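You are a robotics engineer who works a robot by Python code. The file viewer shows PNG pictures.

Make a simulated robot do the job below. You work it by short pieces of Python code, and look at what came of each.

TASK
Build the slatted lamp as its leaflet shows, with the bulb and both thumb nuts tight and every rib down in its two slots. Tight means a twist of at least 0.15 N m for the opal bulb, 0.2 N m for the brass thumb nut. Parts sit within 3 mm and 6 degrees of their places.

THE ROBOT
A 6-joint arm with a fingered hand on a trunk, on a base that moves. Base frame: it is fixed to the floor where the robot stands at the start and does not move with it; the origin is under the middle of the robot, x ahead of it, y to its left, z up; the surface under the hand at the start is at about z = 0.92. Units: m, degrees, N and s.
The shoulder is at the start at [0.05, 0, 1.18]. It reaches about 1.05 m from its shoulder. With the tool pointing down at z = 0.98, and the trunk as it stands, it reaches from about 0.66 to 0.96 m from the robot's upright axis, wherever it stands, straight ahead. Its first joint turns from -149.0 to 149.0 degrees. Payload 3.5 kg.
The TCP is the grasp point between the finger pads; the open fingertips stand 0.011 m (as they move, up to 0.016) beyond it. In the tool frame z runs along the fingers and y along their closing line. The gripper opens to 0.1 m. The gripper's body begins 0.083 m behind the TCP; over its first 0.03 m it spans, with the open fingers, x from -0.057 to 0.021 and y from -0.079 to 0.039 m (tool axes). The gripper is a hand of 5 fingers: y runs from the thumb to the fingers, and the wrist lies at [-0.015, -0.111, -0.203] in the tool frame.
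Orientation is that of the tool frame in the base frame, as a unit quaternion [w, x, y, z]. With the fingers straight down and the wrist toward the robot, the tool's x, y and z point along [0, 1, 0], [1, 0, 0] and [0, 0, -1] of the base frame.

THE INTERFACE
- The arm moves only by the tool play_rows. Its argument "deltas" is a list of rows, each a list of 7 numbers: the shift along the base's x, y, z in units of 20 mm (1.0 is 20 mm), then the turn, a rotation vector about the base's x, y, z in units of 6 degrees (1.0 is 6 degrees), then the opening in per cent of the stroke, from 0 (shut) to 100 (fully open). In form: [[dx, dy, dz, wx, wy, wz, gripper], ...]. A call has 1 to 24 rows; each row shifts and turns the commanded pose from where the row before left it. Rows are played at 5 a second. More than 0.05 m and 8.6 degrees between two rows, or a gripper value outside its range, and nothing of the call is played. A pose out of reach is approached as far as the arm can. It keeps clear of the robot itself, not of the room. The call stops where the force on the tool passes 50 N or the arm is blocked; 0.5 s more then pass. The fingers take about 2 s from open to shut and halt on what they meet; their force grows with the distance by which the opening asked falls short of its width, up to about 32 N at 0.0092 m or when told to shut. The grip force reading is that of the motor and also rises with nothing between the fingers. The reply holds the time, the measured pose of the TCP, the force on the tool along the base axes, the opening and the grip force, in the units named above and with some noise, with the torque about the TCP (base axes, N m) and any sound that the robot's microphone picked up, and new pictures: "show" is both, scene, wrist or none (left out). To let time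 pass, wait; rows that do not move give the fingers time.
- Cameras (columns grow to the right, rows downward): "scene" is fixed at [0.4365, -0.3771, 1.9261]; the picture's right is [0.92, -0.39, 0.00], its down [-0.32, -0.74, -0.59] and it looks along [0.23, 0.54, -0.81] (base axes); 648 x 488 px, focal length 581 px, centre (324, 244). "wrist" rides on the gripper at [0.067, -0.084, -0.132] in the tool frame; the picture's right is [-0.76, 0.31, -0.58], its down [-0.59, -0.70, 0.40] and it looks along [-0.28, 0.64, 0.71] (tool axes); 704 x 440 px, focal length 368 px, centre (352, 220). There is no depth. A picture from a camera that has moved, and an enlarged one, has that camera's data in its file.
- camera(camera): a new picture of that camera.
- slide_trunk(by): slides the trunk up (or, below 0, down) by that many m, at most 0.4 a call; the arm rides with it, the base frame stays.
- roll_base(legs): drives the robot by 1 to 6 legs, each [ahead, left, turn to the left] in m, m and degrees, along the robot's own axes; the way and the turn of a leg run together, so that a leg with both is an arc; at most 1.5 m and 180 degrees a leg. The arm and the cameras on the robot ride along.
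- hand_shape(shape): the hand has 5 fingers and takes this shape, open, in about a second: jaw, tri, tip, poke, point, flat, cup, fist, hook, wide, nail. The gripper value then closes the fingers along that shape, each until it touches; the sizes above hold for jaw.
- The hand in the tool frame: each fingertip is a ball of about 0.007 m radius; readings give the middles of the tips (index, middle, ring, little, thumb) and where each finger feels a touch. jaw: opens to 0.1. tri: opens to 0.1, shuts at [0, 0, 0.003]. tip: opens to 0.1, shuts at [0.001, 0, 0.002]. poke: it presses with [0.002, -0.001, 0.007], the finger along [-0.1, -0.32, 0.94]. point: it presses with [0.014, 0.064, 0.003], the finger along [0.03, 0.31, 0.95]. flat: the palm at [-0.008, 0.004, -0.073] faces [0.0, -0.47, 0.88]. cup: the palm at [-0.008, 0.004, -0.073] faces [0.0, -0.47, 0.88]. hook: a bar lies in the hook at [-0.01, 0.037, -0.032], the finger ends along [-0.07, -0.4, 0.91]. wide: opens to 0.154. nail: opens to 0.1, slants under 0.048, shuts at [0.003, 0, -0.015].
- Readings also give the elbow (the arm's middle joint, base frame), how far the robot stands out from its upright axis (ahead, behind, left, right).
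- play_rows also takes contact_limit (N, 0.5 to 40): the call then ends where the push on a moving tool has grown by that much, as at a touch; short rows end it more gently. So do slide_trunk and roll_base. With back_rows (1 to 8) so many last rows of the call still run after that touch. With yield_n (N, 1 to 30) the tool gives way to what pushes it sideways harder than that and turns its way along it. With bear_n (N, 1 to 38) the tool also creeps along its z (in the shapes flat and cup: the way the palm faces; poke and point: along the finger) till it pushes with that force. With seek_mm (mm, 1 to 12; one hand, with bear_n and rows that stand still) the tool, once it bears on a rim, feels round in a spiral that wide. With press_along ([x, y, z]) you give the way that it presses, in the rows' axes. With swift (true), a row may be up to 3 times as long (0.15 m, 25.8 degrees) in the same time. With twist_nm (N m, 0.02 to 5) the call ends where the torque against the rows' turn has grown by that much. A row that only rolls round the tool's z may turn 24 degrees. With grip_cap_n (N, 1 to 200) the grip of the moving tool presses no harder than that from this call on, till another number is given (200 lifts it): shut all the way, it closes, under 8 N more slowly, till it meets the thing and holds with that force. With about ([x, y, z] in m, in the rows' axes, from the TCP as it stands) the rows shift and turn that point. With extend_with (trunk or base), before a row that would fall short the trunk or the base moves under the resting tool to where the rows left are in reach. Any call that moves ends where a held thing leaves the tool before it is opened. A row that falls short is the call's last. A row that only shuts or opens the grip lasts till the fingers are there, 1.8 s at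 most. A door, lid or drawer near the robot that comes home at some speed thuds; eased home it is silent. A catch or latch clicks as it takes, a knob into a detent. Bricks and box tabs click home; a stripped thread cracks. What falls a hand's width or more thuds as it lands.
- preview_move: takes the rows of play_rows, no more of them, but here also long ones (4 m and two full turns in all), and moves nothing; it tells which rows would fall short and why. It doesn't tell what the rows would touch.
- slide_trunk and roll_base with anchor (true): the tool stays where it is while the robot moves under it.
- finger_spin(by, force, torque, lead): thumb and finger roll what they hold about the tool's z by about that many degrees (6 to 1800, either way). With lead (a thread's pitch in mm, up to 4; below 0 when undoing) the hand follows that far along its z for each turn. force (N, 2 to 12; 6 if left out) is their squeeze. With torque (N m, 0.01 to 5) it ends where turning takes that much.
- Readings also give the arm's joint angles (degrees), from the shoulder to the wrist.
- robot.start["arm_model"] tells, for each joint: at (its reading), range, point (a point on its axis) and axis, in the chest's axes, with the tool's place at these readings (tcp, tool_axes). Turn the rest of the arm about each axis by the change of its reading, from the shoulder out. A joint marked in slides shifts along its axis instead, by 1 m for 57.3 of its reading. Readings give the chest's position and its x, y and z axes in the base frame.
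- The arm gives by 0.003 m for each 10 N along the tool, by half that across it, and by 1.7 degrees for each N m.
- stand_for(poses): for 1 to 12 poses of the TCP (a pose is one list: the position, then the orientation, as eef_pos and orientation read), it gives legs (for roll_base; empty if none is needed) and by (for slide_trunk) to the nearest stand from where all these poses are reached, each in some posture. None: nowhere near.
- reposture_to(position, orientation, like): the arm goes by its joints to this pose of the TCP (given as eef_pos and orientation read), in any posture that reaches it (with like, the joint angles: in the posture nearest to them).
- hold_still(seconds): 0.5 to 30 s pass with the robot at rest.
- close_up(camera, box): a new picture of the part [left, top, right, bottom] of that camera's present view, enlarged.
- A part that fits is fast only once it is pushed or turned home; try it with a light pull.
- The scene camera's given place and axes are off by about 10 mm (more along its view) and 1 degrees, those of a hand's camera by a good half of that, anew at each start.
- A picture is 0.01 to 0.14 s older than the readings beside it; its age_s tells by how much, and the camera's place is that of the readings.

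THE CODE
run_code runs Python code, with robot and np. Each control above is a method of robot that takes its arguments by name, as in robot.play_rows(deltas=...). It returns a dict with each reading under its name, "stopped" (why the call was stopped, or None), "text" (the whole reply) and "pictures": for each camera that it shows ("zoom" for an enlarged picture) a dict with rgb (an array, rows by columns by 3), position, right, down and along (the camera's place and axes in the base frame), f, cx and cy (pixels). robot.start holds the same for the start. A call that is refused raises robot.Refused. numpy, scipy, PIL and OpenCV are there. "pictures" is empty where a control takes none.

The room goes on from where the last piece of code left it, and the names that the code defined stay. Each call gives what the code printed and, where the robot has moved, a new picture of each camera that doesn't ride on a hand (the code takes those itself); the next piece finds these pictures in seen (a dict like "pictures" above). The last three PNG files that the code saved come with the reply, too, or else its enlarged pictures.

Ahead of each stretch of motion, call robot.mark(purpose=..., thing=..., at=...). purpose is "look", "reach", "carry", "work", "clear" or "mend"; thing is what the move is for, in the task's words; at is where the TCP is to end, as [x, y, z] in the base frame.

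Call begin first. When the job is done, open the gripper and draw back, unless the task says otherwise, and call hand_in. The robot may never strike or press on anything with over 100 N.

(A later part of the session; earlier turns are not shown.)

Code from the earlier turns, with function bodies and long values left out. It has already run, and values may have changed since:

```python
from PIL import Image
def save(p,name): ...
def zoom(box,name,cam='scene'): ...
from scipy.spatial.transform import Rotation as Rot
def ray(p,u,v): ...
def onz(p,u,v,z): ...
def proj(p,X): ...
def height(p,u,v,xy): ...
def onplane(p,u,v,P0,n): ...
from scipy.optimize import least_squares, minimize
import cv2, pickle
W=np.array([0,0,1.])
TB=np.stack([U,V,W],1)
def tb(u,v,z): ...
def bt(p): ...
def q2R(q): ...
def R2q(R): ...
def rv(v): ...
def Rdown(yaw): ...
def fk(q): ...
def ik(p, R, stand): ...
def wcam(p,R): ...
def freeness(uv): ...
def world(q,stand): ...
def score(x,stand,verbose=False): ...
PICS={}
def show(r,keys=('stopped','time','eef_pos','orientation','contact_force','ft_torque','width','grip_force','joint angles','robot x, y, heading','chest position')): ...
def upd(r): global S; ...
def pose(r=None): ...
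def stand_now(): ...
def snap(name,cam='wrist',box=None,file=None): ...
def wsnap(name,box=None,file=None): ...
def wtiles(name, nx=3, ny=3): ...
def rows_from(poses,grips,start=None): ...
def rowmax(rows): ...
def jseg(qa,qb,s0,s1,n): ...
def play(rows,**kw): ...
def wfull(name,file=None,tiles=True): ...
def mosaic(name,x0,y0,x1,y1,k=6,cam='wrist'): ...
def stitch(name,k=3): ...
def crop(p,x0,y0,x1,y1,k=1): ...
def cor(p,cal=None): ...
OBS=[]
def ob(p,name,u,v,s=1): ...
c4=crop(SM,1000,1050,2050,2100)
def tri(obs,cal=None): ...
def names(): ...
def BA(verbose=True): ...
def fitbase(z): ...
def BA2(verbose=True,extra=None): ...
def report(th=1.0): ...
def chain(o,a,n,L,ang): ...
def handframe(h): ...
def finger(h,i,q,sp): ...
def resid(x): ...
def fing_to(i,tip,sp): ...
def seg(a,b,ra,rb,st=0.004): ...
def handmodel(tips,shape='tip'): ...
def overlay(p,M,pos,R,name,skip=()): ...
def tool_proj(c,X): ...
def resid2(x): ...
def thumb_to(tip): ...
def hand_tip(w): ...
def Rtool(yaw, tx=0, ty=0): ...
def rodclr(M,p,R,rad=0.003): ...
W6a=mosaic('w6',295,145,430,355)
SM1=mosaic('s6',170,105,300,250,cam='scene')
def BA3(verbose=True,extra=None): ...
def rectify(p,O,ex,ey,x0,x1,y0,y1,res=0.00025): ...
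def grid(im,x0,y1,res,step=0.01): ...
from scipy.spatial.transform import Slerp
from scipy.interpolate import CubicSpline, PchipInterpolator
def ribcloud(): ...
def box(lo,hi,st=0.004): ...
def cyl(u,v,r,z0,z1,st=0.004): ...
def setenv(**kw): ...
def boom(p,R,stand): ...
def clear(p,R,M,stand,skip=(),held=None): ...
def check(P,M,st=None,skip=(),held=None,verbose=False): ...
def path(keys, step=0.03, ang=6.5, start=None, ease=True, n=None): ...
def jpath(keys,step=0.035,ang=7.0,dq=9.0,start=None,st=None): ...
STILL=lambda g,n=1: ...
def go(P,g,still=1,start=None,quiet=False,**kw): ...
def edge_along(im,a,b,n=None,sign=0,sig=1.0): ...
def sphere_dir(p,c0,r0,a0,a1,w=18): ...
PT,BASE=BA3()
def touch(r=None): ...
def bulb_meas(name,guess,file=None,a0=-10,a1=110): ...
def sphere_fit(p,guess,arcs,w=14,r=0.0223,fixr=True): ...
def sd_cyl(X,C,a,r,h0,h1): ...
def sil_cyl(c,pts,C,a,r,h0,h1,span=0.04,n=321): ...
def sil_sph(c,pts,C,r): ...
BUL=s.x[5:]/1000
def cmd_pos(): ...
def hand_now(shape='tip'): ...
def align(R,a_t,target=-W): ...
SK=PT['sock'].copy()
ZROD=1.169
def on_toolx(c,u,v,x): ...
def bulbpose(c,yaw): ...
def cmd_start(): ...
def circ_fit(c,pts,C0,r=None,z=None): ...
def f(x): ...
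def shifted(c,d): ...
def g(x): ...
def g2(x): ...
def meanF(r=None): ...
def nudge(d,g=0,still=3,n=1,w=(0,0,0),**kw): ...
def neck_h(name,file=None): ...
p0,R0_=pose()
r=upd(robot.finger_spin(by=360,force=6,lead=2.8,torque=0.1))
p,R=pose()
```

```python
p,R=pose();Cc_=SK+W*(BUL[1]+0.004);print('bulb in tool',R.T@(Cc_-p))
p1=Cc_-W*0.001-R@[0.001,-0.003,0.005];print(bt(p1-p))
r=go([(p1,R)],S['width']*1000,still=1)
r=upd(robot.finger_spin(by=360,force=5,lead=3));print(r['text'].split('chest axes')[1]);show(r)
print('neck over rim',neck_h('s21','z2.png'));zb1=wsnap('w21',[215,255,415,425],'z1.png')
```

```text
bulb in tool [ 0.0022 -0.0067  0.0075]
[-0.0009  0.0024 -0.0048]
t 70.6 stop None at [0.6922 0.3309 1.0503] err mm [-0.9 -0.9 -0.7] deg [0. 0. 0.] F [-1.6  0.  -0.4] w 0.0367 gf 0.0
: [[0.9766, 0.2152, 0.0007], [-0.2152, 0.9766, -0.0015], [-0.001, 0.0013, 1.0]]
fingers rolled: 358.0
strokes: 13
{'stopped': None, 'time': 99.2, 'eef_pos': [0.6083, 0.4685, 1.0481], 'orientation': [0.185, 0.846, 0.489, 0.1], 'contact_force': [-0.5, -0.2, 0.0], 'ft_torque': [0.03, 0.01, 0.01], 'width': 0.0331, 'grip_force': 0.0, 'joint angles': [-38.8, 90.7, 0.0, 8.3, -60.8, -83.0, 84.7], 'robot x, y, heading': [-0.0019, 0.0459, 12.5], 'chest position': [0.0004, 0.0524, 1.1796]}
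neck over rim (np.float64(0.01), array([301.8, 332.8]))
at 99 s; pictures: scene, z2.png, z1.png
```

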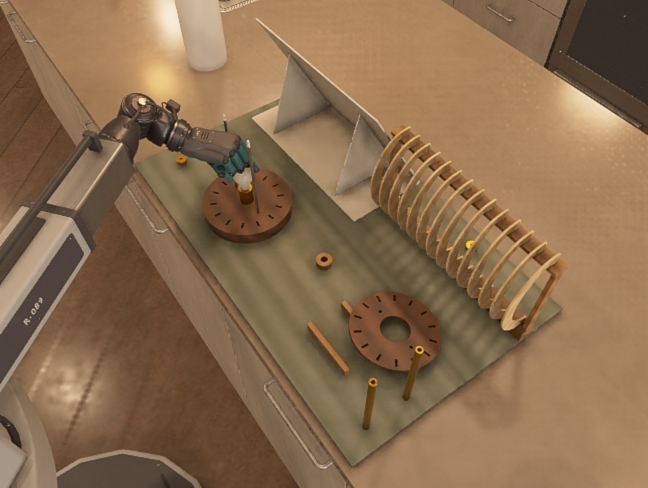

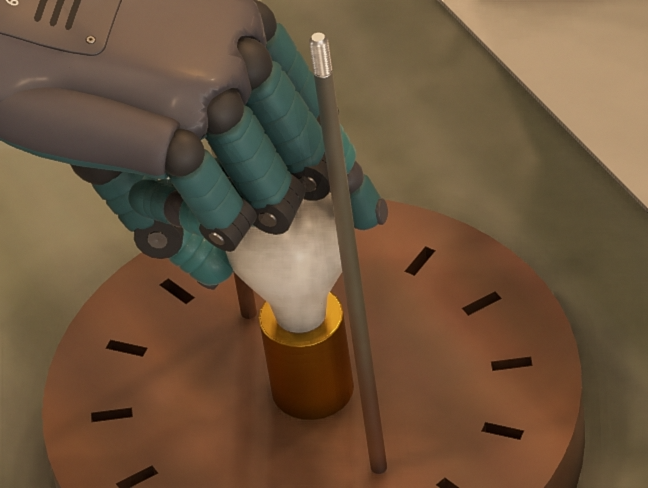

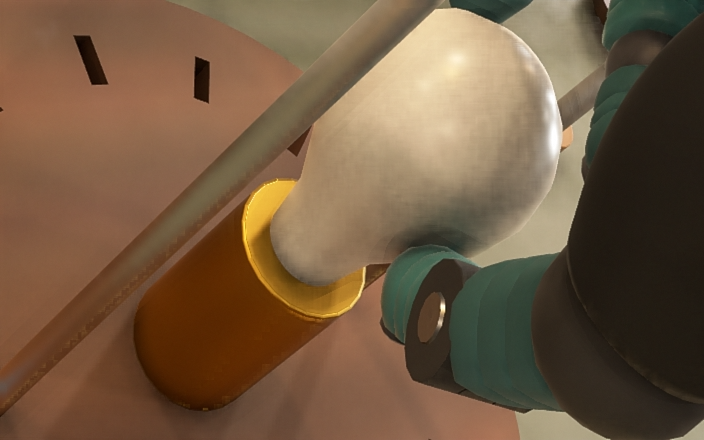

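```python
p,R=pose();Cc_=SK+W*BUL[1];print('bulb in tool',R.T@(Cc_-p),S['fingertips'])
def about_z(p,R,C,deg): M=rv([0,0,deg]);return (C+M@(p-C),M@R)
def Taxis(C,r=None):
    r=r or S;F=np.array(r.get('mean force',r['contact_force']));return np.array(r['ft_torque'])[2]+np.cross(pose(r)[0]-C,F)[2]
p1=Cc_-R@[0.0005,-0.003,0.005];HN=hand_tip(0.052)
for d in (15,12,0,-8,-12): print(d,[(round(c[0]*1000,1),str(c[1])) for c in rodclr(HN,*about_z(p1,R,Cc_,d))])
r=go([about_z(p1,R,Cc_,d) for d in (4,9,12)],52,still=1);touch()
r=play(STILL(0,1),grip_cap_n=15);show(r);touch();print('F',meanF(),'Taxis',Taxis(Cc_))
```

```text
bulb in tool [ 0.0025 -0.0049  0.0042] [[0.0053, 0.0264, 0.0045], [-0.0087, -0.0119, -0.0356], [-0.0239, -0.0173, -0.043], [-0.0332, -0.0161, -0.0521], [-0.0049, -0.0321, 0.0025]]
15 [(np.float64(6.0), 'k'), (np.float64(14.1), 'palm')]
12 [(np.float64(7.0), 'k'), (np.float64(12.9), 'palm')]
0 [(np.float64(12.2), 'k'), (np.float64(7.1), 'palm')]
-8 [(np.float64(14.8), 'k'), (np.float64(2.4), 'palm')]
-12 [(np.float64(14.7), 'k'), (np.float64(-0.1), 'palm')]
t 100.6 stop None at [0.6928 0.3327 1.0473] err mm [-0.8  0.5 -0.7] deg [ 0.15 -0.27  0.36] F [-0.9 -0.2  0.4] w 0.0521 gf 0.0
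['ft_torque: [0.0, 0.02, 0.01]', 'fingertips: [[0.0005, 0.0333, 0.0029], [-0.0094, -0.0112, -0.033], [-0.0237, -0.0166, -0.0411], [-0.0327, -0.0162, -0.0491], [-0.0002, -0.0338, 0.0016]]']
{'stopped': None, 'time': 101.9, 'eef_pos': [0.6064, 0.4718, 1.0474], 'orientation': [0.173, 0.789, 0.577, 0.122], 'contact_force': [-1.1, 0.7, 1.2], 'ft_torque': [-0.04, 0.01, 0.0], 'width': 0.0352, 'grip_force': 15.3, 'joint angles': [-37.9, 90.7, 0.0, 6.2, -59.4, -71.3, 78.1], 'robot x, y, heading': [-0.0019, 0.0459, 12.5], 'chest position': [0.0003, 0.0523, 1.1796]}
['mean force: [-0.14, 0.05, 0.07]', 'ft_torque: [-0.04, 0.01, 0.0]', 'fingertips: [[-0.0002, 0.0231, 0.004], [-0.0085, -0.0134, -0.0349], [-0.0238, -0.0162, -0.044], [-0.0329, -0.0161, -0.0512], [-0.0003, -0.028, 0.003]]', 'touch: [[0.0001, 0.0185, 0.0036], -, -, -, [0.0001, -0.0225, 0.0023]]']
F [-0.1263  0.0785  0.07  ] Taxis -5.813645331024465e-05
at 102 s; pictures: scene
```

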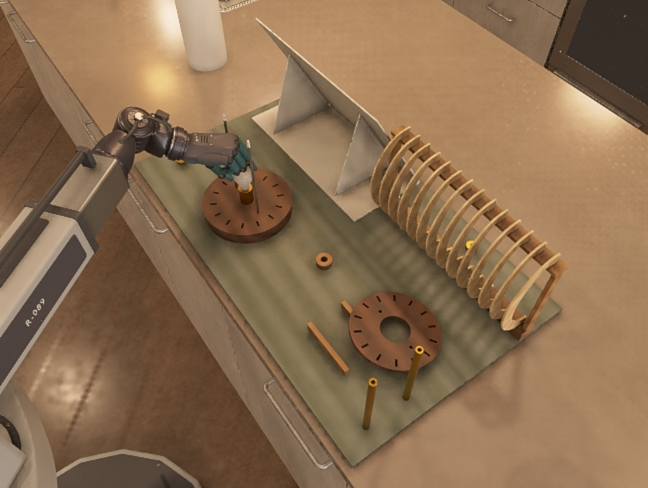

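```python
p,R=pose();R_before=R
P=[about_z(p,R,Cc_,-d) for d in np.arange(2,16.1,2)]
r=go(P,0,still=2,twist_nm=0.22);touch();print('turned',np.degrees(Rot.from_matrix(pose()[1]@R_before.T).as_rotvec()),'F',meanF(),'Taxis',Taxis(Cc_))
print(neck_h('s22','z2.png'))
```

```text
t 105.0 stop None at [0.6942 0.3346 1.0479] err mm [1.7 1.3 0.5] deg [0.09 0.17 0.27] F [-1.1  1.9  1.6] w 0.0317 gf 15.3
['mean force: [-1.89, 1.3, 0.19]', 'ft_torque: [-0.02, 0.05, 0.19]', 'fingertips: [[0.0004, 0.023, 0.004], [-0.0084, -0.0148, -0.0486], [-0.0227, -0.0194, -0.0548], [-0.0315, -0.0172, -0.0632], [-0.0008, -0.0273, 0.0021]]', 'touch: [[-0.0003, 0.0175, 0.0037], -, -, -, [0.0001, -0.0226, 0.0037]]']
turned [  0.0223   0.192  -15.7294] F [-1.5726  1.67    0.19  ] Taxis 0.19414124396633964
(np.float64(-0.12), array([301.9, 333. ]))
at 105 s; pictures: scene, z2.png
```

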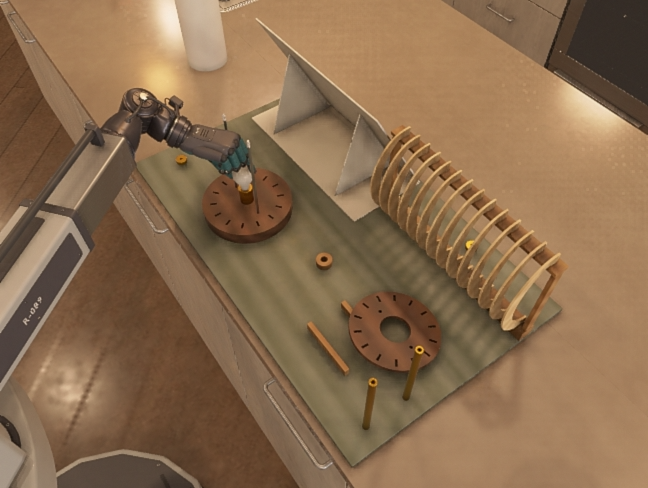

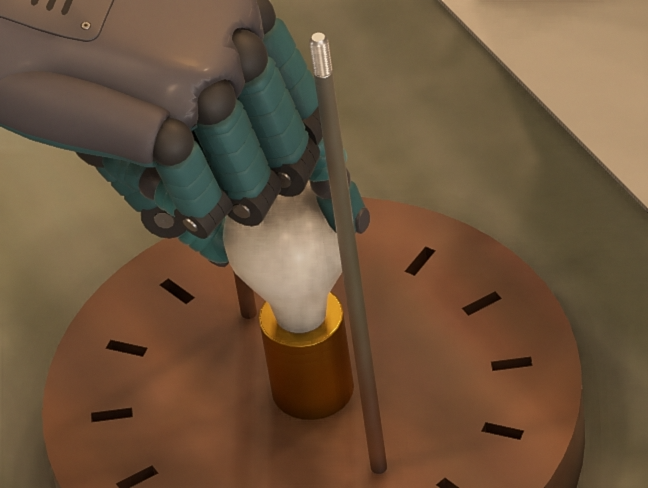

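```python
p,R=pose()
r=go([about_z(p,R,Cc_,-d) for d in (1.5,3.0)],0,still=2,twist_nm=0.08);T=[Taxis(Cc_)];touch()
for i in range(2): upd(robot.hold_still(seconds=0.5));T.append(Taxis(Cc_))
print(np.round(T,3),meanF())
```

```text
t 105.9 stop None at [0.6937 0.3343 1.048 ] err mm [-0.6 -0.3  0.1] deg [-0.22  0.08  0.07] F [1.4 1.4 0.4] w 0.0317 gf 14.7
['mean force: [1.04, 2.17, 0.4]', 'ft_torque: [-0.06, 0.06, 0.15]', 'fingertips: [[0.0004, 0.023, 0.004], [-0.0084, -0.0148, -0.0486], [-0.0227, -0.0194, -0.0548], [-0.0315, -0.0172, -0.0632], [-0.0005, -0.0283, 0.0031]]', 'touch: [[-0.0008, 0.0177, 0.0041], -, -, -, [0.0, -0.023, 0.004]]']
[0.149 0.168 0.168] [2.1558 1.7847 0.75  ]
at 107 s; pictures: scene
```

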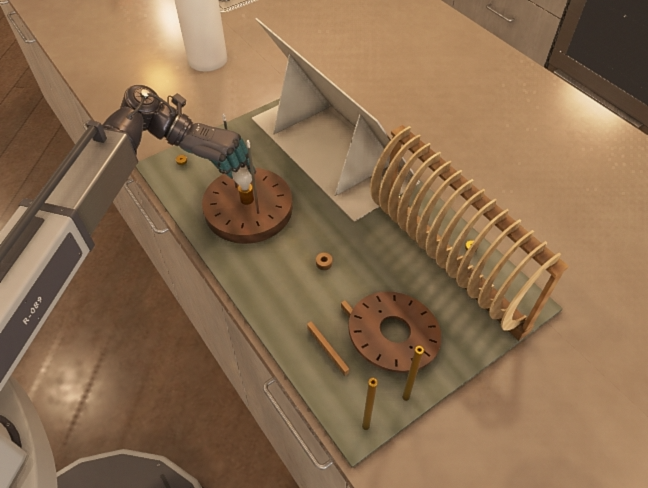

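```python
p,R=pose();p1=Cc_-R@[0.0,-0.0025,0.005]
r=play(STILL(52,1))
r=go([about_z(p1,R,Cc_,d) for d in (5,11,16,19)],52,still=1)
r=play(STILL(0,1),grip_cap_n=22);touch();print('F',meanF(),'Taxis',Taxis(Cc_),r['grip_force'],neck_h('s23'))
za=wsnap('w23',[300,255,415,375],'z1.png')
p,R=pose();R_before=R
r=go([about_z(p,R,Cc_,-d) for d in np.arange(2,16.1,2)],0,still=2,twist_nm=0.25);touch();print('turned',np.degrees(Rot.from_matrix(pose()[1]@R_before.T).as_rotvec()),'F',meanF(),'Taxis',Taxis(Cc_))
print(neck_h('s24','z2.png'))
```

```text
t 109.6 stop None at [0.6951 0.3333 1.0482] err mm [1.7 0.4 0.4] deg [-0.27 -0.08 -0.02] F [ 0.6  0.4 -0.3] w 0.0547 gf 0.1
['mean force: [0.47, -0.4, 0.54]', 'ft_torque: [-0.03, 0.03, -0.01]', 'fingertips: [[0.0004, 0.0214, 0.0038], [-0.0081, -0.0154, -0.04], [-0.0226, -0.0186, -0.0461], [-0.0307, -0.0168, -0.0562], [0.0, -0.0282, 0.003]]', 'touch: [[-0.0007, 0.0171, 0.0036], -, -, -, [0.0001, -0.0251, 0.0029]]']
F [ 0.3749 -0.4903  0.54  ] Taxis -0.011402716738697392 21.8 (np.float64(-0.12), array([301.9, 333. ]))
t 115.0 stop stopped in row 9: the torque grew by the amount asked; the commanded pose is now the measured one at [0.6951 0.3332 1.0485] err mm [-0.5  0.1  0.3] deg [-0.06 -0.15  2.08] F [-0.6 -2.2  0.1] w 0.0283 gf 21.9
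['ft_torque: [-0.04, 0.08, 0.21]', 'fingertips: [[0.002, 0.0204, 0.0039], [-0.0077, -0.0148, -0.0487], [-0.0233, -0.0192, -0.0543], [-0.0321, -0.0178, -0.0633], [-0.0021, -0.0288, 0.0027]]', 'touch: [[0.0015, 0.0162, 0.0041], -, -, -, [-0.0011, -0.0238, 0.0033]]', 'stopped in row 9: the torque grew by the amount asked; the commanded pose is now the measured one']
turned [ -0.008   -0.1641 -13.9183] F [-0.5838 -2.2269  0.1   ] Taxis 0.20587066653185118
(np.float64(-0.12), array([301.9, 333. ]))
at 115 s; pictures: scene, z1.png, z2.png
```

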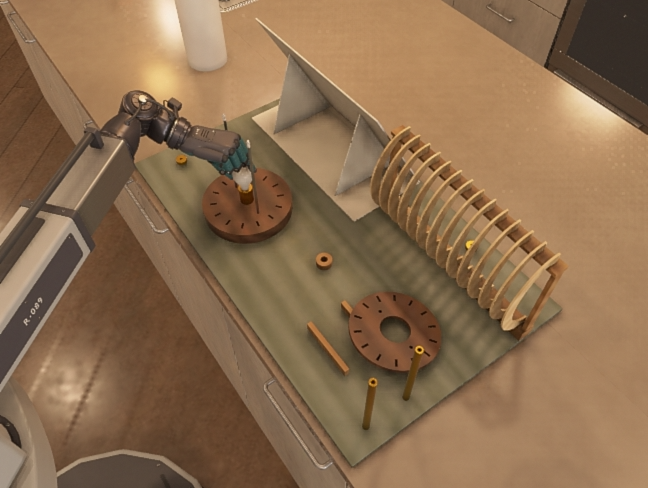

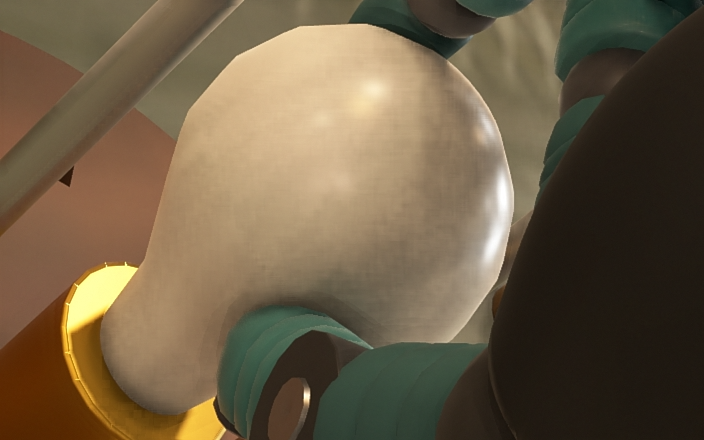

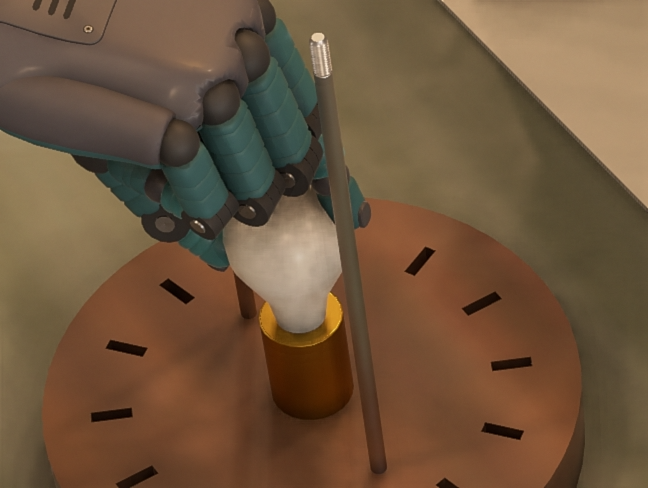

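```python
p,R=pose();H56=hand_tip(0.056)
setenv(bulb=SK+W*BUL[1]+0.0223*Rot.random(900,random_state=1).apply([0,0,1]))
k1=(p+tb(-0.012,0.006,0.028),R);k2=(p+tb(-0.07,0.012,0.06),rv([0,0,4])@R);k3=(tb(0.60,0.26,1.17),Rtool(-30,15))
P=path([k1,k2,k3],step=0.028);check(P,H56,verbose=True)
c7=cor(c4);SL=[]
for top,bot in [((458,643),(415,912)),((737,450),(655,737))]:
    b=onz(c7,*bot,0.930);SL.append(height(c7,*top,b));print('sleeve',bt(b),bt(SL[-1]))
```

```text
[0.6902 0.3366 1.0639] [-39.6  91.9   0.    8.7 -61.3 -85.7  84.6] (0.0043, 'bulb', 't2')
[0.6763 0.3405 1.0825] [-40.7  93.7   0.    8.1 -61.3 -86.9  83.3] (0.0138, 'rodB', 'palm')
[0.6503 0.3436 1.0947] [-42.5  94.9   0.    6.9 -61.2 -87.7  82.3] (0.0284, 'rodA', 'f02')
[0.6275 0.3452 1.106 ] [-44.   96.2   0.    5.8 -61.2 -88.4  81.2] (0.0434, 'rodA', 'f02')
[0.6175 0.3413 1.1194] [-43.9  98.3   0.    5.  -59.  -87.7  78.1] (0.0486, 'rodA', 'f02')
[0.6094 0.3268 1.1335] [-42.5 100.9   0.    4.  -55.9 -86.5  74. ] (0.0487, 'rodA', 'f02')
[0.6034 0.3034 1.1482] [-40.2 103.7   0.    2.8 -52.4 -85.1  69.1] (0.0499, 'rodA', 'f02')
[0.6003 0.2734 1.1636] [-36.7 106.8   0.    1.7 -48.1 -83.5  63.1] (0.0595, 'rodA', 'f02')
[0.6  0.26 1.17] [-35.  108.    0.    1.3 -46.1 -82.9  60.4] (0.066, 'rodA', 'f02')
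n 9 qmin [-44.   91.9   1.3 -61.3 -88.4  60.4] qmax [-35.  108.    8.7 -46.1 -82.9  84.6] dq 6.0 clear (0.0043, 'bulb', 't2') at 0
sleeve [ 0.6072 -0.2092  0.93  ] [ 0.607  -0.209   1.1173]
sleeve [ 0.6975 -0.2083  0.93  ] [ 0.6974 -0.2082  1.1162]
at 115 s; pictures: none, as the robot has not moved
```

```python
robot.mark(purpose='clear',thing='opal bulb',at=tb(0.62,0.235,1.185).tolist())
r=play(STILL(58,1),grip_cap_n=200);touch()
k1=(p+tb(-0.013,0.008,0.025),R);k3=(tb(0.62,0.235,1.185),Rtool(-26,13))
P=path([k1,k2,k3],step=0.028);check(P,H56)
r=go(P,58,still=0)
robot.mark(purpose='reach',thing='brass sleeve',at=(SL[0]-W*0.012).tolist())
r=upd(robot.hand_shape(shape='tri'));touch();show(r)
SM2=mosaic('s25',195,105,300,245,cam='scene');save(SM2,'z1.png')
```

```text
['mean force: [0.13, -0.27, -0.1]', 'ft_torque: [-0.03, 0.01, -0.02]', 'fingertips: [[0.0006, 0.0355, 0.0038], [-0.0087, -0.0123, -0.0332], [-0.0235, -0.0167, -0.0417], [-0.033, -0.0159, -0.0496], [-0.0006, -0.0372, 0.0028]]']
n 10 qmin [-44.1  91.8   1.6 -61.3 -88.4  52.2] qmax [-29.7 110.3   8.7 -40.2 -79.7  84.9] dq 6.9 clear (0.0046, 'rodB', 'palm') at 0
t 119.2 stop None at [0.619  0.2339 1.1849] err mm [-1.  -1.1 -0.1] deg [ 0.15 -0.06  0.17] F [-0.4  0.2 -0.1] w 0.0598 gf 0.0
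['ft_torque: [0.0, 0.02, 0.0]', 'fingertips: [[0.0077, 0.0555, 0.0], [-0.009, 0.0506, 0.0042], [-0.0235, -0.0167, -0.0417], [-0.0337, -0.0156, -0.0485], [0.0005, -0.0569, 0.0026]]']
{'stopped': None, 'time': 120.1, 'eef_pos': [0.5557, 0.3595, 1.1848], 'orientation': [0.09, 0.782, 0.613, 0.071], 'contact_force': [0.4, -0.4, -0.4], 'ft_torque': [0.0, 0.02, 0.0], 'width': 0.0977, 'grip_force': 0.2, 'joint angles': [-29.8, 110.4, 0.0, 1.5, -40.2, -79.8, 52.3], 'robot x, y, heading': [-0.0019, 0.0459, 12.5], 'chest position': [0.0009, 0.0521, 1.181]}
at 120 s; pictures: scene, z1.png
```

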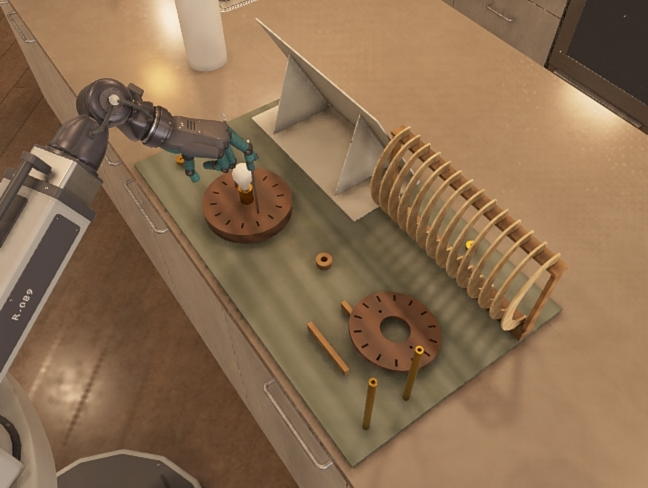

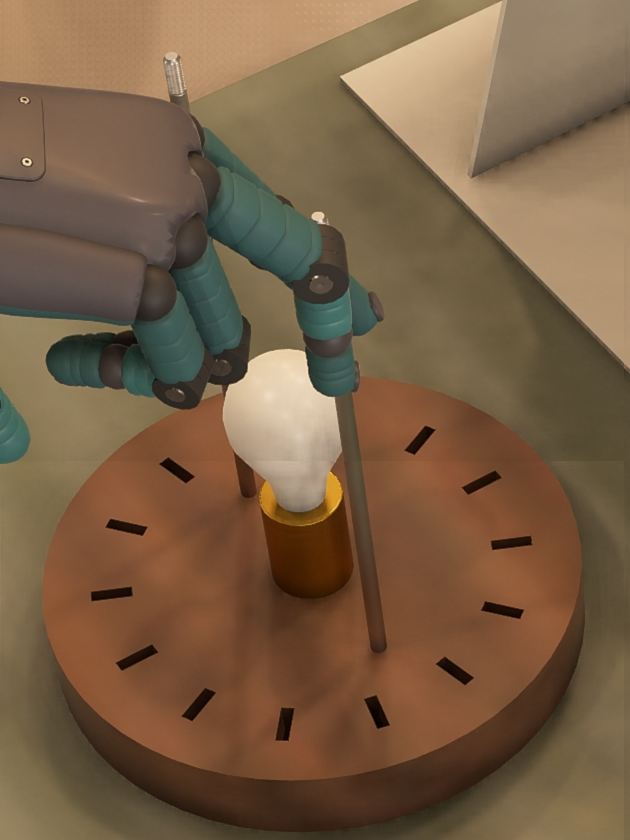

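```python
HT=hand_now('tri');Rs_=Rtool(-5,0)
pg=SL[0]-W*0.013+Rs_[:,0]*0.0005
P=jpath([(tb(0.635,-0.08,1.2),Rtool(-10,3)),(pg+W*0.04,Rs_)],step=0.04);check(P,HT)
r=go(P,[100]*3+[40]*(len(P)-3),still=2,start=cmd_start());touch()
wfull('w26','z1.png');stitch('w26')
c=cor(PICS['w26M']);print(proj(c,[SL[0],SL[0]*[1,1,0]+W*0.93,SL[1],SL[1]*[1,1,0]+W*0.93]))
save(crop(PICS['w26M'],300,400,1300,1320),'z2.png')
```

```text
n 13 qmin [-26.3 108.1   1.5 -36.7 -79.1 -26.1] qmax [ 31.7 114.7   3.   16.2 -74.7  48. ] dq 7.2 clear (0.0339, 'sl2', 'f02') at 12
t 124.0 stop None at [ 0.6065 -0.2094  1.1443] err mm [-0.5 -0.9  0. ] deg [0.02 0.16 0.02] F [-0.5  1.   0. ] w 0.0403 gf 0.0
['mean force: [-0.13, -0.2, 0.13]', 'ft_torque: [-0.01, 0.01, 0.02]', 'fingertips: [[0.0087, 0.0273, 0.0037], [-0.009, 0.0271, 0.0031], [-0.0235, -0.0167, -0.0417], [-0.0337, -0.0156, -0.0485], [-0.0001, -0.0276, 0.0033]]']
[[ 984.832   922.1495]
 [ 656.4219 1065.627 ]
 [1090.6786  563.0583]
 [ 773.8473  810.2963]]
at 124 s; pictures: scene, z1.png, z2.png
```

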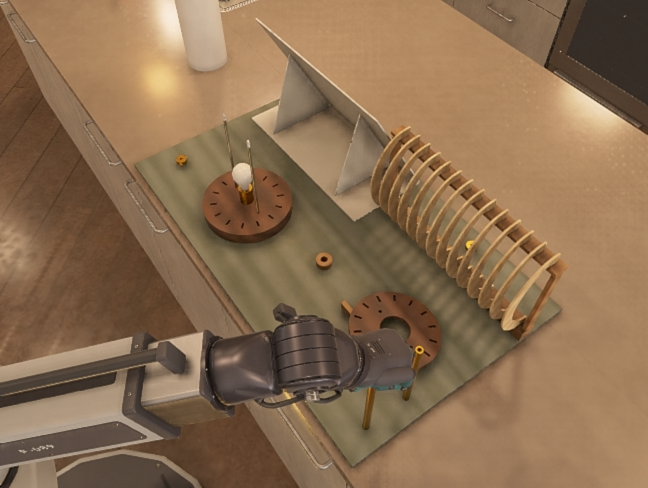

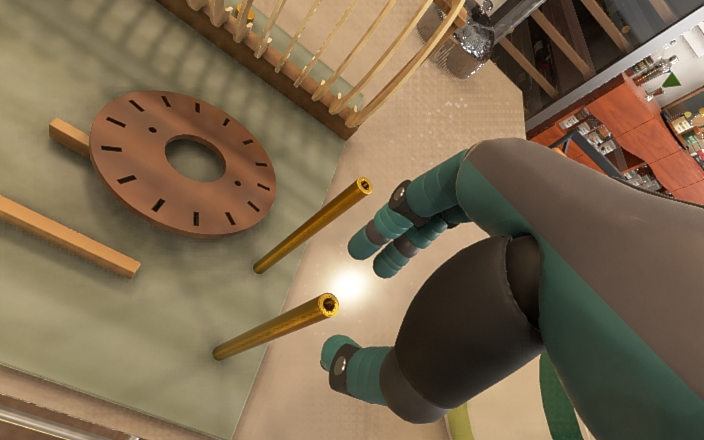

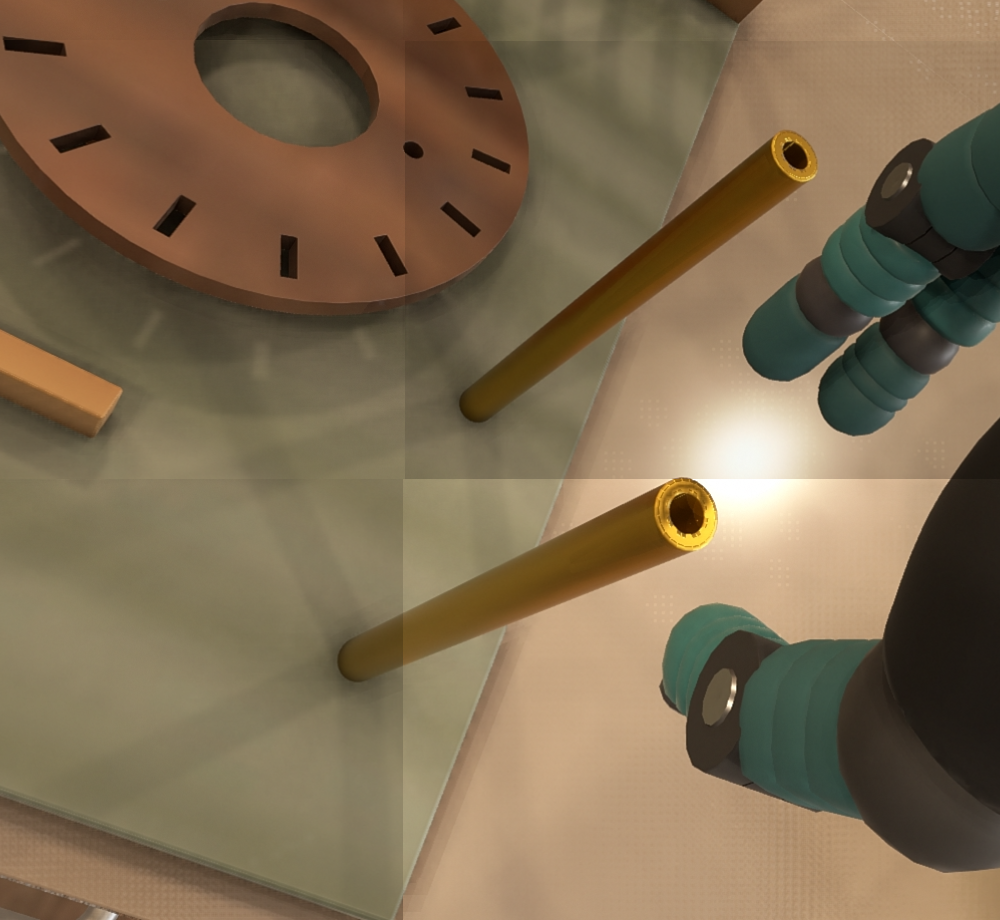

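```python
e1=crop(PICS['w26M'],300,400,1300,1320)
for n,uv in dict(r11=(35,46),r10=(80,139),r9=(175,216),r8=(289,257),r7=(390,255),r6=(461,219),r5=(491,161),r4=(484,93),r3=(444,25),h1=(413,150)).items():
    if n in PT: print(n,(proj(cor(e1),PT[n])-uv).round(1),end=' ')
    ob(e1,n,*uv)
ob(e1,'sl1',686,514);ob(e1,'sl2',794.5,156.5);ob(c4,'sl1',458.5,643);ob(c4,'sl2',737.5,449.5)
PT,BASE=BA3()
for n in ['sock','topB','nut1','sl1','sl2','rib1','rib14','nut2','matC','Lc','h0','h1']: print(n,bt(PT[n]))
c=cor(e1);print('feet',bt(onz(c,357,661,0.930)),bt(onz(c,477,404,0.930)))
z=PT['sl1'][2];print('OD',np.linalg.norm(onz(c,686,478,z)-onz(c,686,551,z)),'ID',np.linalg.norm(onz(c,686,493,z)-onz(c,686,535,z)))
```

```text
r11 [43.7 97.7] r10 [93.1 81.1] r9 [111.3  44.8] r5 [ -6.2 -64.3] r4 [-41.1 -64. ] r3 [-67.9 -54.7] h1 [-2.   3.8] rms 18.734801135347094 max 145.9661781744839 
wrist [-4.0406 -5.0782 -4.6512 -0.2072 -0.3482  0.4817] 
scene [-2.2842 -7.6518 17.4372  0.7181 -0.3316  0.0521] 
base [ 695.9576  334.2595  964.0394   72.4989    0.2401 1173.1692] 
sd [1.0978 0.643  0.89   0.0669 0.0569 0.065  1.324  1.3879 2.3689 0.0597 0.0698 0.0719 1.0861 0.7502 0.8773 0.1407 0.0802 0.7816] 
 [[-1.76  0.4  -1.03 -0.25 -0.27 -0.04]
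 [-0.18  0.14  1.56 -0.15  0.06  0.14]
 [-0.94 -1.01 -0.89 -0.05 -0.53 -0.19]
 [ 0.28 -0.03  0.13 -0.07 -0.26 -0.01]
 [-0.04 -0.07 -0.06  0.01 -0.02  0.12]
 [-0.31 -0.22 -0.2  -0.05 -0.02  0.05]
 [ 0.25  0.07  0.01 -0.01  0.03 -0.05]
 [ 0.31  0.25  0.35  0.59  0.07 -0.08]]
sock [0.6961 0.3342 1.0036]
topB [0.6964 0.3796 1.1706]
nut1 [0.6406 0.5456 0.9494]
sl1 [ 0.6084 -0.2036  1.1229]
sl2 [ 0.6969 -0.2035  1.1217]
rib1 [0.9641 0.1413 1.1732]
rib14 [ 0.9654 -0.2204  1.1732]
nut2 [ 1.0175 -0.031   0.9489]
matC [ 1.0636 -0.2397  0.931 ]
Lc [0.8634 0.1683 0.9369]
h0 [ 0.7609 -0.0477  0.9541]
h1 [ 0.7579 -0.1419  0.9631]
feet [ 0.6096 -0.2065  0.93  ] [ 0.7007 -0.2065  0.93  ]
OD 0.012419993692387754 ID 0.007147638441896689
at 124 s; pictures: none, as the robot has not moved
```

```python
OBS[:]=[o for o in OBS if not (o[0] is e1 and o[1].startswith('r'))]
for n,uv in dict(r12=(35,46),r11=(80,139),r10=(175,216),r9=(289,257),r8=(390,255),r7=(461,219),r6=(491,161),r5=(484,93),r4=(444,25)).items(): ob(e1,n,*uv)
PT,BASE=BA3()
for n in ['sock','topB','nut1','sl1','sl2','rib1','rib14','nut2','matC','Lc','h0','h1']: print(n,bt(PT[n]))
c=cor(e1);print('feet',bt(onz(c,357,661,0.930)),bt(onz(c,477,404,0.930)))
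z=PT['sl1'][2];print('OD',np.linalg.norm(onz(c,686,478,z)-onz(c,686,551,z)),'ID',np.linalg.norm(onz(c,686,493,z)-onz(c,686,535,z)))
p,R=pose();print('sleeve top in tool',R.T@(PT['sl1']-p))
```

```text
rms 0.6370071764507192 max 3.3125951844791266 
wrist [-3.4633 -4.1205 -5.9814 -0.1003 -0.3629  0.3594] 
scene [-2.7537 -0.3533 10.0098  0.9349 -0.2381 -0.3425] 
base [ 694.7296  333.1753  961.3197   73.0114    0.5267 1172.903 ] 
sd [0.7647 0.5158 0.5641 0.0581 0.0478 0.0564 1.1509 1.0372 1.2906 0.049  0.0615 0.0582 0.7596 0.6688 0.6905 0.0903 0.0663 0.6118] 
 [[ 0.41 -0.13 -0.85 -0.02 -0.24 -0.13]
 [-0.44 -0.38  1.06 -0.02  0.04 -0.04]
 [-0.34 -0.22  0.32 -0.03 -0.12 -0.01]
 [-0.36  0.97 -0.36  0.09 -0.23 -0.14]
 [ 0.11 -0.08 -0.03  0.06  0.04  0.01]
 [-0.16 -0.02 -0.16 -0.03 -0.03  0.02]
 [ 0.18  0.03  0.15  0.    0.03 -0.01]
 [-0.05  0.05  0.01 -0.02 -0.01  0.  ]]
sock [0.6947 0.3332 1.0009]
topB [0.6942 0.3796 1.1684]
nut1 [0.6381 0.5458 0.9462]
sl1 [ 0.6091 -0.2075  1.1161]
sl2 [ 0.699  -0.2069  1.1161]
rib1 [0.9649 0.1407 1.1729]
rib14 [ 0.9679 -0.2238  1.1729]
nut2 [ 1.0206 -0.0329  0.9477]
matC [ 1.0682 -0.2429  0.9299]
Lc [0.8646 0.1673 0.9343]
h0 [ 0.7618 -0.0514  0.9524]
h1 [ 0.7611 -0.1435  0.9531]
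feet [ 0.6088 -0.2073  0.93  ] [ 0.7003 -0.207   0.93  ]
OD 0.013036020318936884 ID 0.007502159097868823
sleeve top in tool [0.0021 0.0025 0.0282]
at 124 s; pictures: none, as the robot has not moved
```

```python
pg=PT['sl1']-W*0.011
robot.mark(purpose='reach',thing='brass sleeve',at=pg.tolist())
r=go(path([(pg,Rs_)],step=0.016),26,still=2,start=cmd_start());touch()
p,R=pose();o=R.T@(PT['sl1']-p);print('top in tool',o)
if np.hypot(o[0],o[1])<0.0022:
    r=play(STILL(0,1),grip_cap_n=7);show(r);touch()
z=wsnap('w27',[190,240,420,400],'z1.png');snap('s27',cam='scene',box=[330,355,438,436],file='z2.png')
```

```text
t 125.7 stop None at [ 0.61   -0.2068  1.106 ] err mm [0.9 0.8 0.9] deg [0.02 0.16 0.02] F [0.5 0.4 0. ] w 0.027 gf 0.0
['mean force: [0.07, 0.14, -0.12]', 'ft_torque: [0.0, -0.01, 0.02]', 'fingertips: [[0.0088, 0.0202, 0.0033], [-0.0086, 0.0204, 0.0034], [-0.0233, -0.0179, -0.0407], [-0.0337, -0.0156, -0.0485], [-0.0002, -0.021, 0.0031]]']
top in tool [-0.0008 -0.0008 -0.0101]
{'stopped': None, 'time': 127.2, 'eef_pos': [0.6398, -0.0732, 1.106], 'orientation': [-0.001, 0.661, 0.75, -0.001], 'contact_force': [0.1, -0.2, 1.1], 'ft_torque': [0.01, 0.0, 0.01], 'width': 0.0069, 'grip_force': 0.4, 'joint angles': [31.1, 104.2, 0.0, 2.5, 16.1, -70.9, -26.6], 'robot x, y, heading': [-0.0019, 0.0459, 12.5], 'chest position': [0.0021, 0.0513, 1.1799]}
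['mean force: [0.04, 0.31, 0.06]', 'ft_torque: [0.01, 0.0, 0.01]', 'fingertips: [[0.0089, 0.0061, 0.003], [-0.0087, 0.0095, 0.0048], [-0.0233, -0.0179, -0.0407], [-0.0337, -0.0156, -0.0485], [-0.0005, -0.0153, 0.0035]]']
at 127 s; pictures: scene, z1.png, z2.png
```

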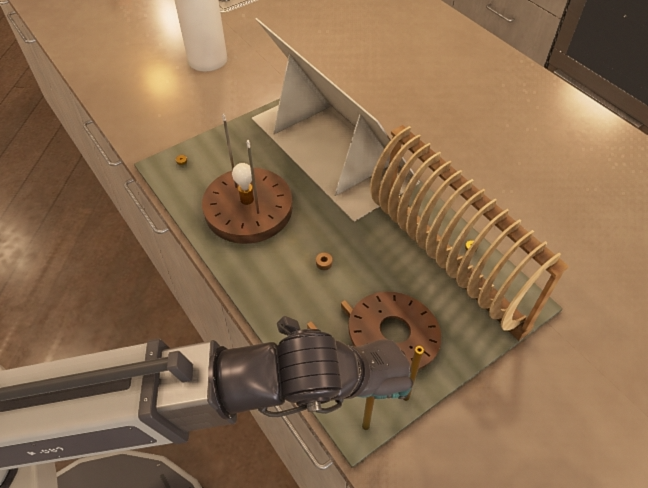

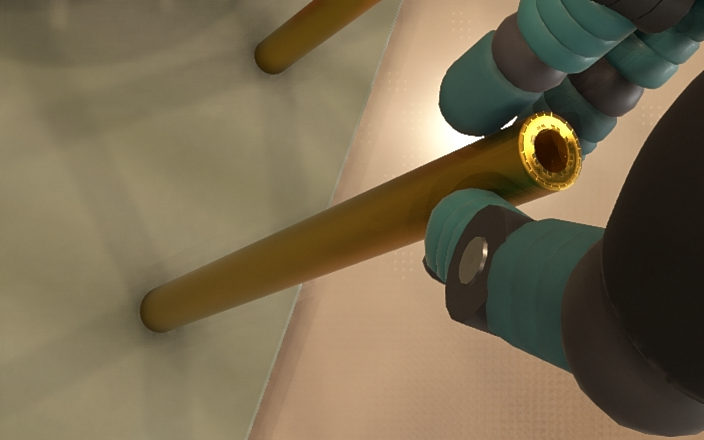

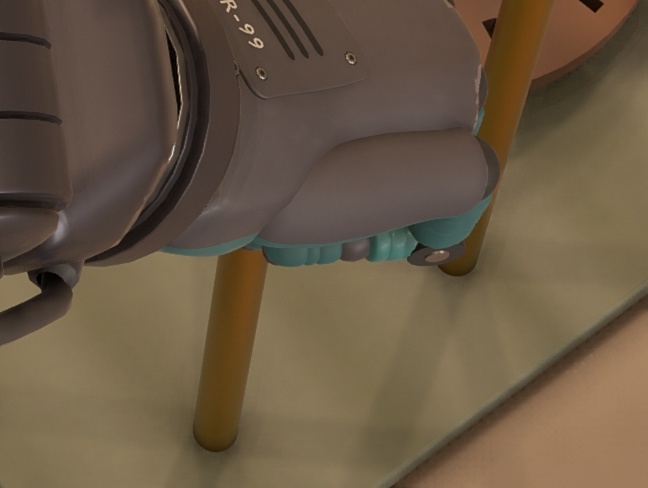

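```python
r=play(STILL(0,4));show(r);touch()
z=wsnap('w28',[190,240,420,400],'z1.png')
```

```text
{'stopped': None, 'time': 128.5, 'eef_pos': [0.6399, -0.0732, 1.1059], 'orientation': [-0.001, 0.661, 0.75, -0.001], 'contact_force': [-0.2, -0.9, -0.8], 'ft_torque': [0.01, -0.02, -0.03], 'width': 0.0046, 'grip_force': 5.9, 'joint angles': [31.1, 104.1, 0.0, 2.5, 16.1, -70.9, -26.6], 'robot x, y, heading': [-0.0019, 0.0459, 12.5], 'chest position': [0.0022, 0.0513, 1.1799]}
['mean force: [-0.05, -0.06, 0.0]', 'ft_torque: [0.01, -0.02, -0.03]', 'fingertips: [[0.0079, 0.0036, 0.001], [-0.0087, 0.0092, 0.0044], [-0.0225, -0.019, -0.0515], [-0.032, -0.0174, -0.0596], [-0.0004, -0.0119, 0.0025]]', 'touch: [[0.0029, 0.0021, 0.0013], [-0.0069, 0.0044, 0.0042], -, -, [-0.0016, -0.0062, 0.0031]]']
at 129 s; pictures: scene, z1.png
```

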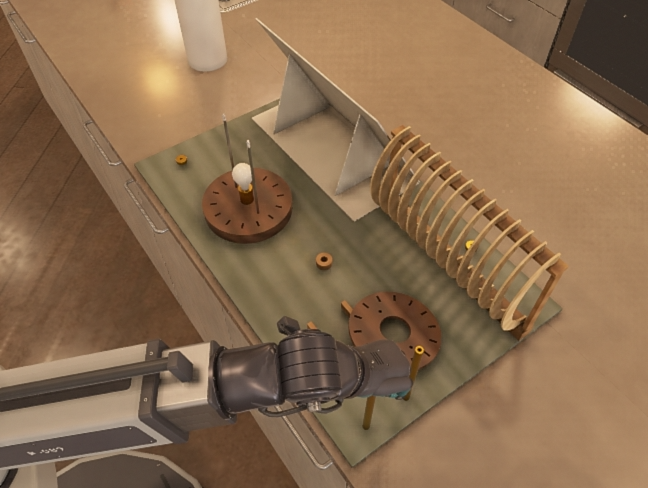

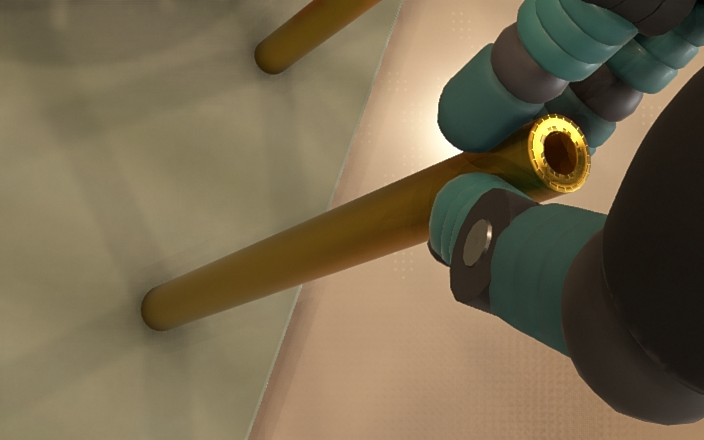

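```python
def spath(keys,n,start=None,step=0.03,ang=6.5,ramp=3):
    K=[start or pose()]+list(keys);Pk=np.array([k[0] for k in K]);Rk=Rot.from_matrix(np.array([k[1] for k in K]))
    dl=np.array([max(np.linalg.norm(Pk[i+1]-Pk[i])/step,np.degrees((Rk[i+1]*Rk[i].inv()).magnitude())/ang,0.05) for i in range(len(K)-1)]);T=np.r_[0,np.cumsum(dl)]
    sp=PchipInterpolator(T,bt(Pk)) if len(K)>2 else (lambda t:bt(Pk[0]+np.outer(t/T[-1],Pk[1]-Pk[0])));sl=Slerp(T,Rk)
    i=np.arange(n)+0.5;w=np.minimum(1,np.minimum(i,n-i)/ramp)
    t=np.minimum(np.cumsum(w)/w.sum()*T[-1],T[-1]);return list(zip(sp(t)@TB.T,sl(t).as_matrix()))
def lamp_pts(B=None):
    B=BASE if B is None else B;a=np.radians(B[4]);c=np.array([B[0],B[1]])/1000;d=np.array([-np.sin(a),np.cos(a)])*0.0464
    return tb(*(c-d),ZROD),tb(*(c+d),ZROD)
ZROD=1.1684;TA,TBp=lamp_pts();print(bt(TA),bt(TBp),bt(tri([(SM1,469,216),(W6a,765,462)])),bt(height(cor(SM1),469,216,TA)))
setenv(rodA=cyl(*bt(TA)[:2],0.003,0.96,ZROD),rodB=cyl(*bt(TBp)[:2],0.003,0.96,ZROD),sl1=None)
p,R=pose();HT=hand_now('tri');SLH=np.array([[-0.0033,-0.0003,z] for z in np.linspace(-0.01,0.176,30)])
Rh=Rtool(5,0);ph=TBp+W*0.015-Rh@SLH[-1]
robot.mark(purpose='carry',thing='brass sleeve',at=(TBp-W*0.03).tolist())
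P=spath([(p+W*0.03,R),(p+tb(0.01,0.07,0.13),R),(tb(0.655,0.16,1.365),Rtool(2,0)),(ph,Rh)],22,start=cmd_start(),ramp=4);check(P,HT,held=SLH,skip=('counter',));print(rowmax(rows_from(P,[0]*len(P))))
r=go(P,0,still=2,start=cmd_start(),grip_cap_n=10);touch()
zw=wsnap('w29',[170,250,370,400],'z1.png');uv=proj(cor(PICS['s0']),TBp+W*0.03);zs=snap('s29',cam='scene',box=[uv[0]-54,uv[1]-45,uv[0]+54,uv[1]+36],file='z2.png')
```

```text
[0.6952 0.2868 1.1684] [0.6943 0.3796 1.1684] [0.6982 0.2893 1.1648] [0.695  0.2869 1.169 ]
n 22 qmin [-30.4 104.7   2.6 -15.1 -91.9 -26.8] qmax [ 31.5 128.8  13.5  16.3 -71.5  21.5] dq 4.6 clear (0.0153, 'rodB', 'held') at 21
(np.float64(0.04254623032989041), np.float64(0.8404491251851235))
t 134.2 stop None at [0.6951 0.3815 1.3586] err mm [ 0.8 -1.4 -0.8] deg [-0.01 -0.16 -0.11] F [ 0.   0.5 -0.5] w 0.0024 gf 9.2
['mean force: [0.07, -0.03, -0.8]', 'ft_torque: [0.0, -0.03, -0.01]', 'fingertips: [[0.0082, 0.0031, 0.001], [-0.0083, 0.0095, 0.0043], [-0.0221, -0.0199, -0.0555], [-0.0323, -0.0172, -0.0613], [-0.0001, -0.0101, 0.0017]]', 'touch: [[0.0034, 0.0012, 0.001], [-0.0071, 0.0065, 0.0035], -, -, [-0.0025, -0.0052, 0.002]]']
at 134 s; pictures: scene, z1.png, z2.png
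```

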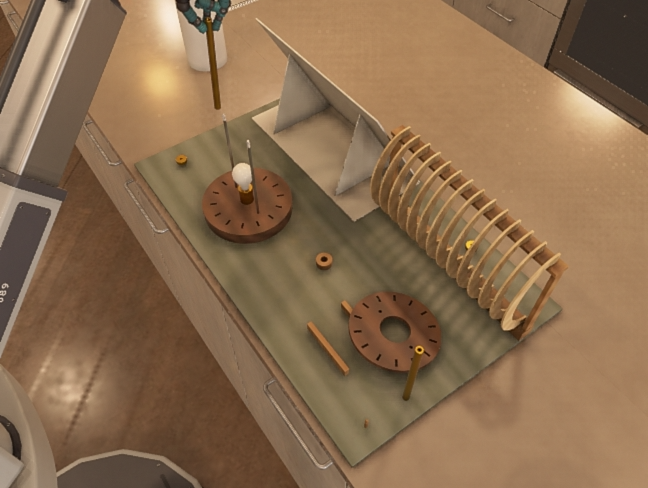

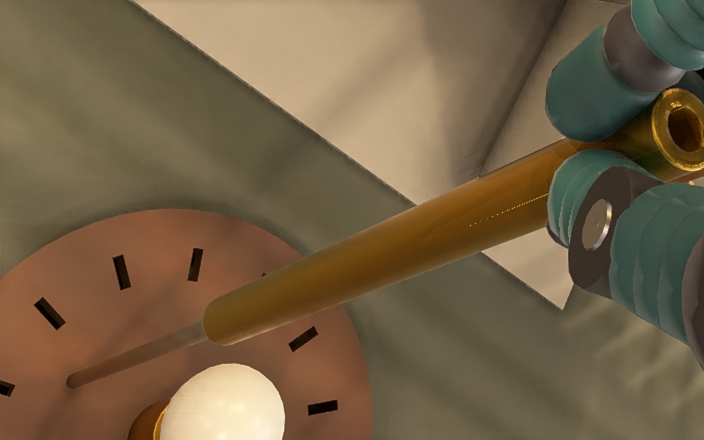

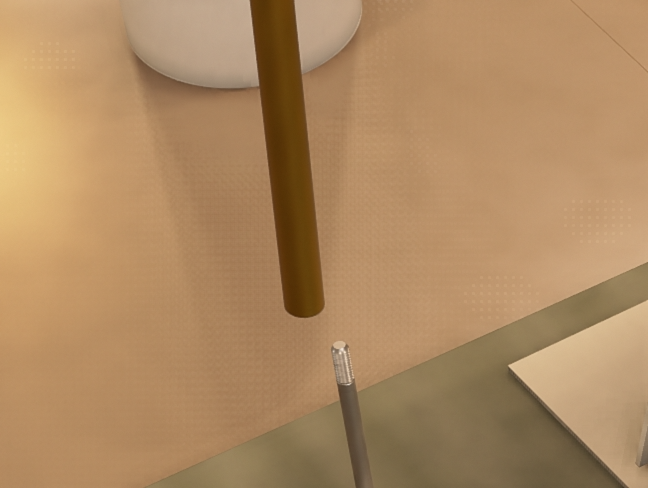

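```python
def tube_fit(views,E0,a0,r=0.0065,L=0.186,wins=(14,5),draw=None):
    # E0: centre of the lower end, a0: axis upward ; views: (picture,(hmin,hmax),use_end)
    x=np.r_[np.array(E0)*1000,a0[0]/a0[2]*100,a0[1]/a0[2]*100]
    def un(x): a=np.array([x[3]/100,x[4]/100,1]);return x[:3]/1000,a/np.linalg.norm(a)
    for w in wins:
        E,a=un(x);pts=[]
        for p,(h0,h1),useend in views:
            c=cor(p);im=np.asarray(p['rgb']).astype(np.float32);L_=[];En=[]
            for h in np.linspace(h0,h1,14):
                X=E+a*h;n=np.cross(a,X-c['position']);n/=np.linalg.norm(n)
                for s_ in(1,-1):
                    uv=proj(c,X+n*r*s_);d=proj(c,X+n*(r+0.001)*s_)-uv;d/=np.linalg.norm(d)
                    if 2<uv[0]<im.shape[1]-2 and 2<uv[1]<im.shape[0]-2: L_.append(edge_along(im,uv-d*w,uv+d*w)[0])
            if useend:
                n=np.cross(a,E-c['position']);n/=np.linalg.norm(n);m=np.cross(n,a);m*=np.sign(m@(c['position']-E))
                for t in np.radians([-60,-45,-30,-15,0,15,30,45,60]):
                    X=E+r*(np.cos(t)*m+np.sin(t)*n);uv=proj(c,X);d=uv-proj(c,E);d/=np.linalg.norm(d);En.append(edge_along(im,uv-d*w,uv+d*w)[0])
            pts.append((c,np.array([ray(c,*e)[1] for e in L_]),np.array([ray(c,*e)[1] for e in En]),L_+En,p))
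        def f(x):
            E,a=un(x);out=[]
            for c,D,De,_,_ in pts:
                n=np.cross(D,a);n/=np.linalg.norm(n,axis=1)[:,None];out.append(abs(n@(E-c['position']))-r)
                if len(De): X=c['position']+De*(((E-c['position'])@a)/(De@a))[:,None];out.append(np.linalg.norm(X-E,axis=1)-r)
            return np.concatenate(out)*1000
        s=least_squares(f,x,loss='soft_l1',f_scale=0.15);x=s.x
    if draw:
        ims=[]
        for c,_,_,L_,p in pts:
            im=np.asarray(p['rgb']).copy()
            for e in L_: cv2.circle(im,(int(e[0]),int(e[1])),2,(0,255,255),-1)
            ims.append(cv2.copyMakeBorder(im,0,488-im.shape[0],0,0,0))
        Image.fromarray(np.concatenate(ims,1)).save(draw)
    E,a=un(x);return E,a,np.median(abs(s.fun)),np.percentile(abs(s.fun),90)
E0=tri([(zw,221,320),(zs,304,305)]);p,R=pose();a0=p+R@[-0.003,0,0]-E0;print(bt(E0-TBp))
E,a,e1_,e2_=tube_fit([(zw,(0.005,0.14),True),(zs,(0.005,0.11),True)],E0,a0,draw='z1.png');print(bt(E-TBp)*1000,bt(a),e1_,e2_)
print('rod top in scene',proj(cor(zs),TBp),'slots in wrist',{k:proj(cor(zw),PT[f'b{k}']).round(1).tolist() for k in (3,2,1,0,12,11)})
print('end in tool',R.T@(E-p),'top in tool',R.T@(E+a*0.186-p))
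```

```text
[-0.0083  0.0053  0.0161]
[-7.8622  4.3129 17.3506] [ 0.0526 -0.0365  0.9979] 0.1647630331044008 0.5072945026823824
rod top in scene [339.4829 344.9517] slots in wrist {3: [50.7, 309.9], 2: [122.6, 268.6], 1: [196.2, 261.2], 0: [259.7, 285.3], 12: [323.9, 403.9], 11: [314.6, 481.3]}
end in tool [ 0.0032 -0.0089  0.1728] top in tool [-0.0045  0.0008 -0.0128]
at 134 s; pictures: z1.png
```

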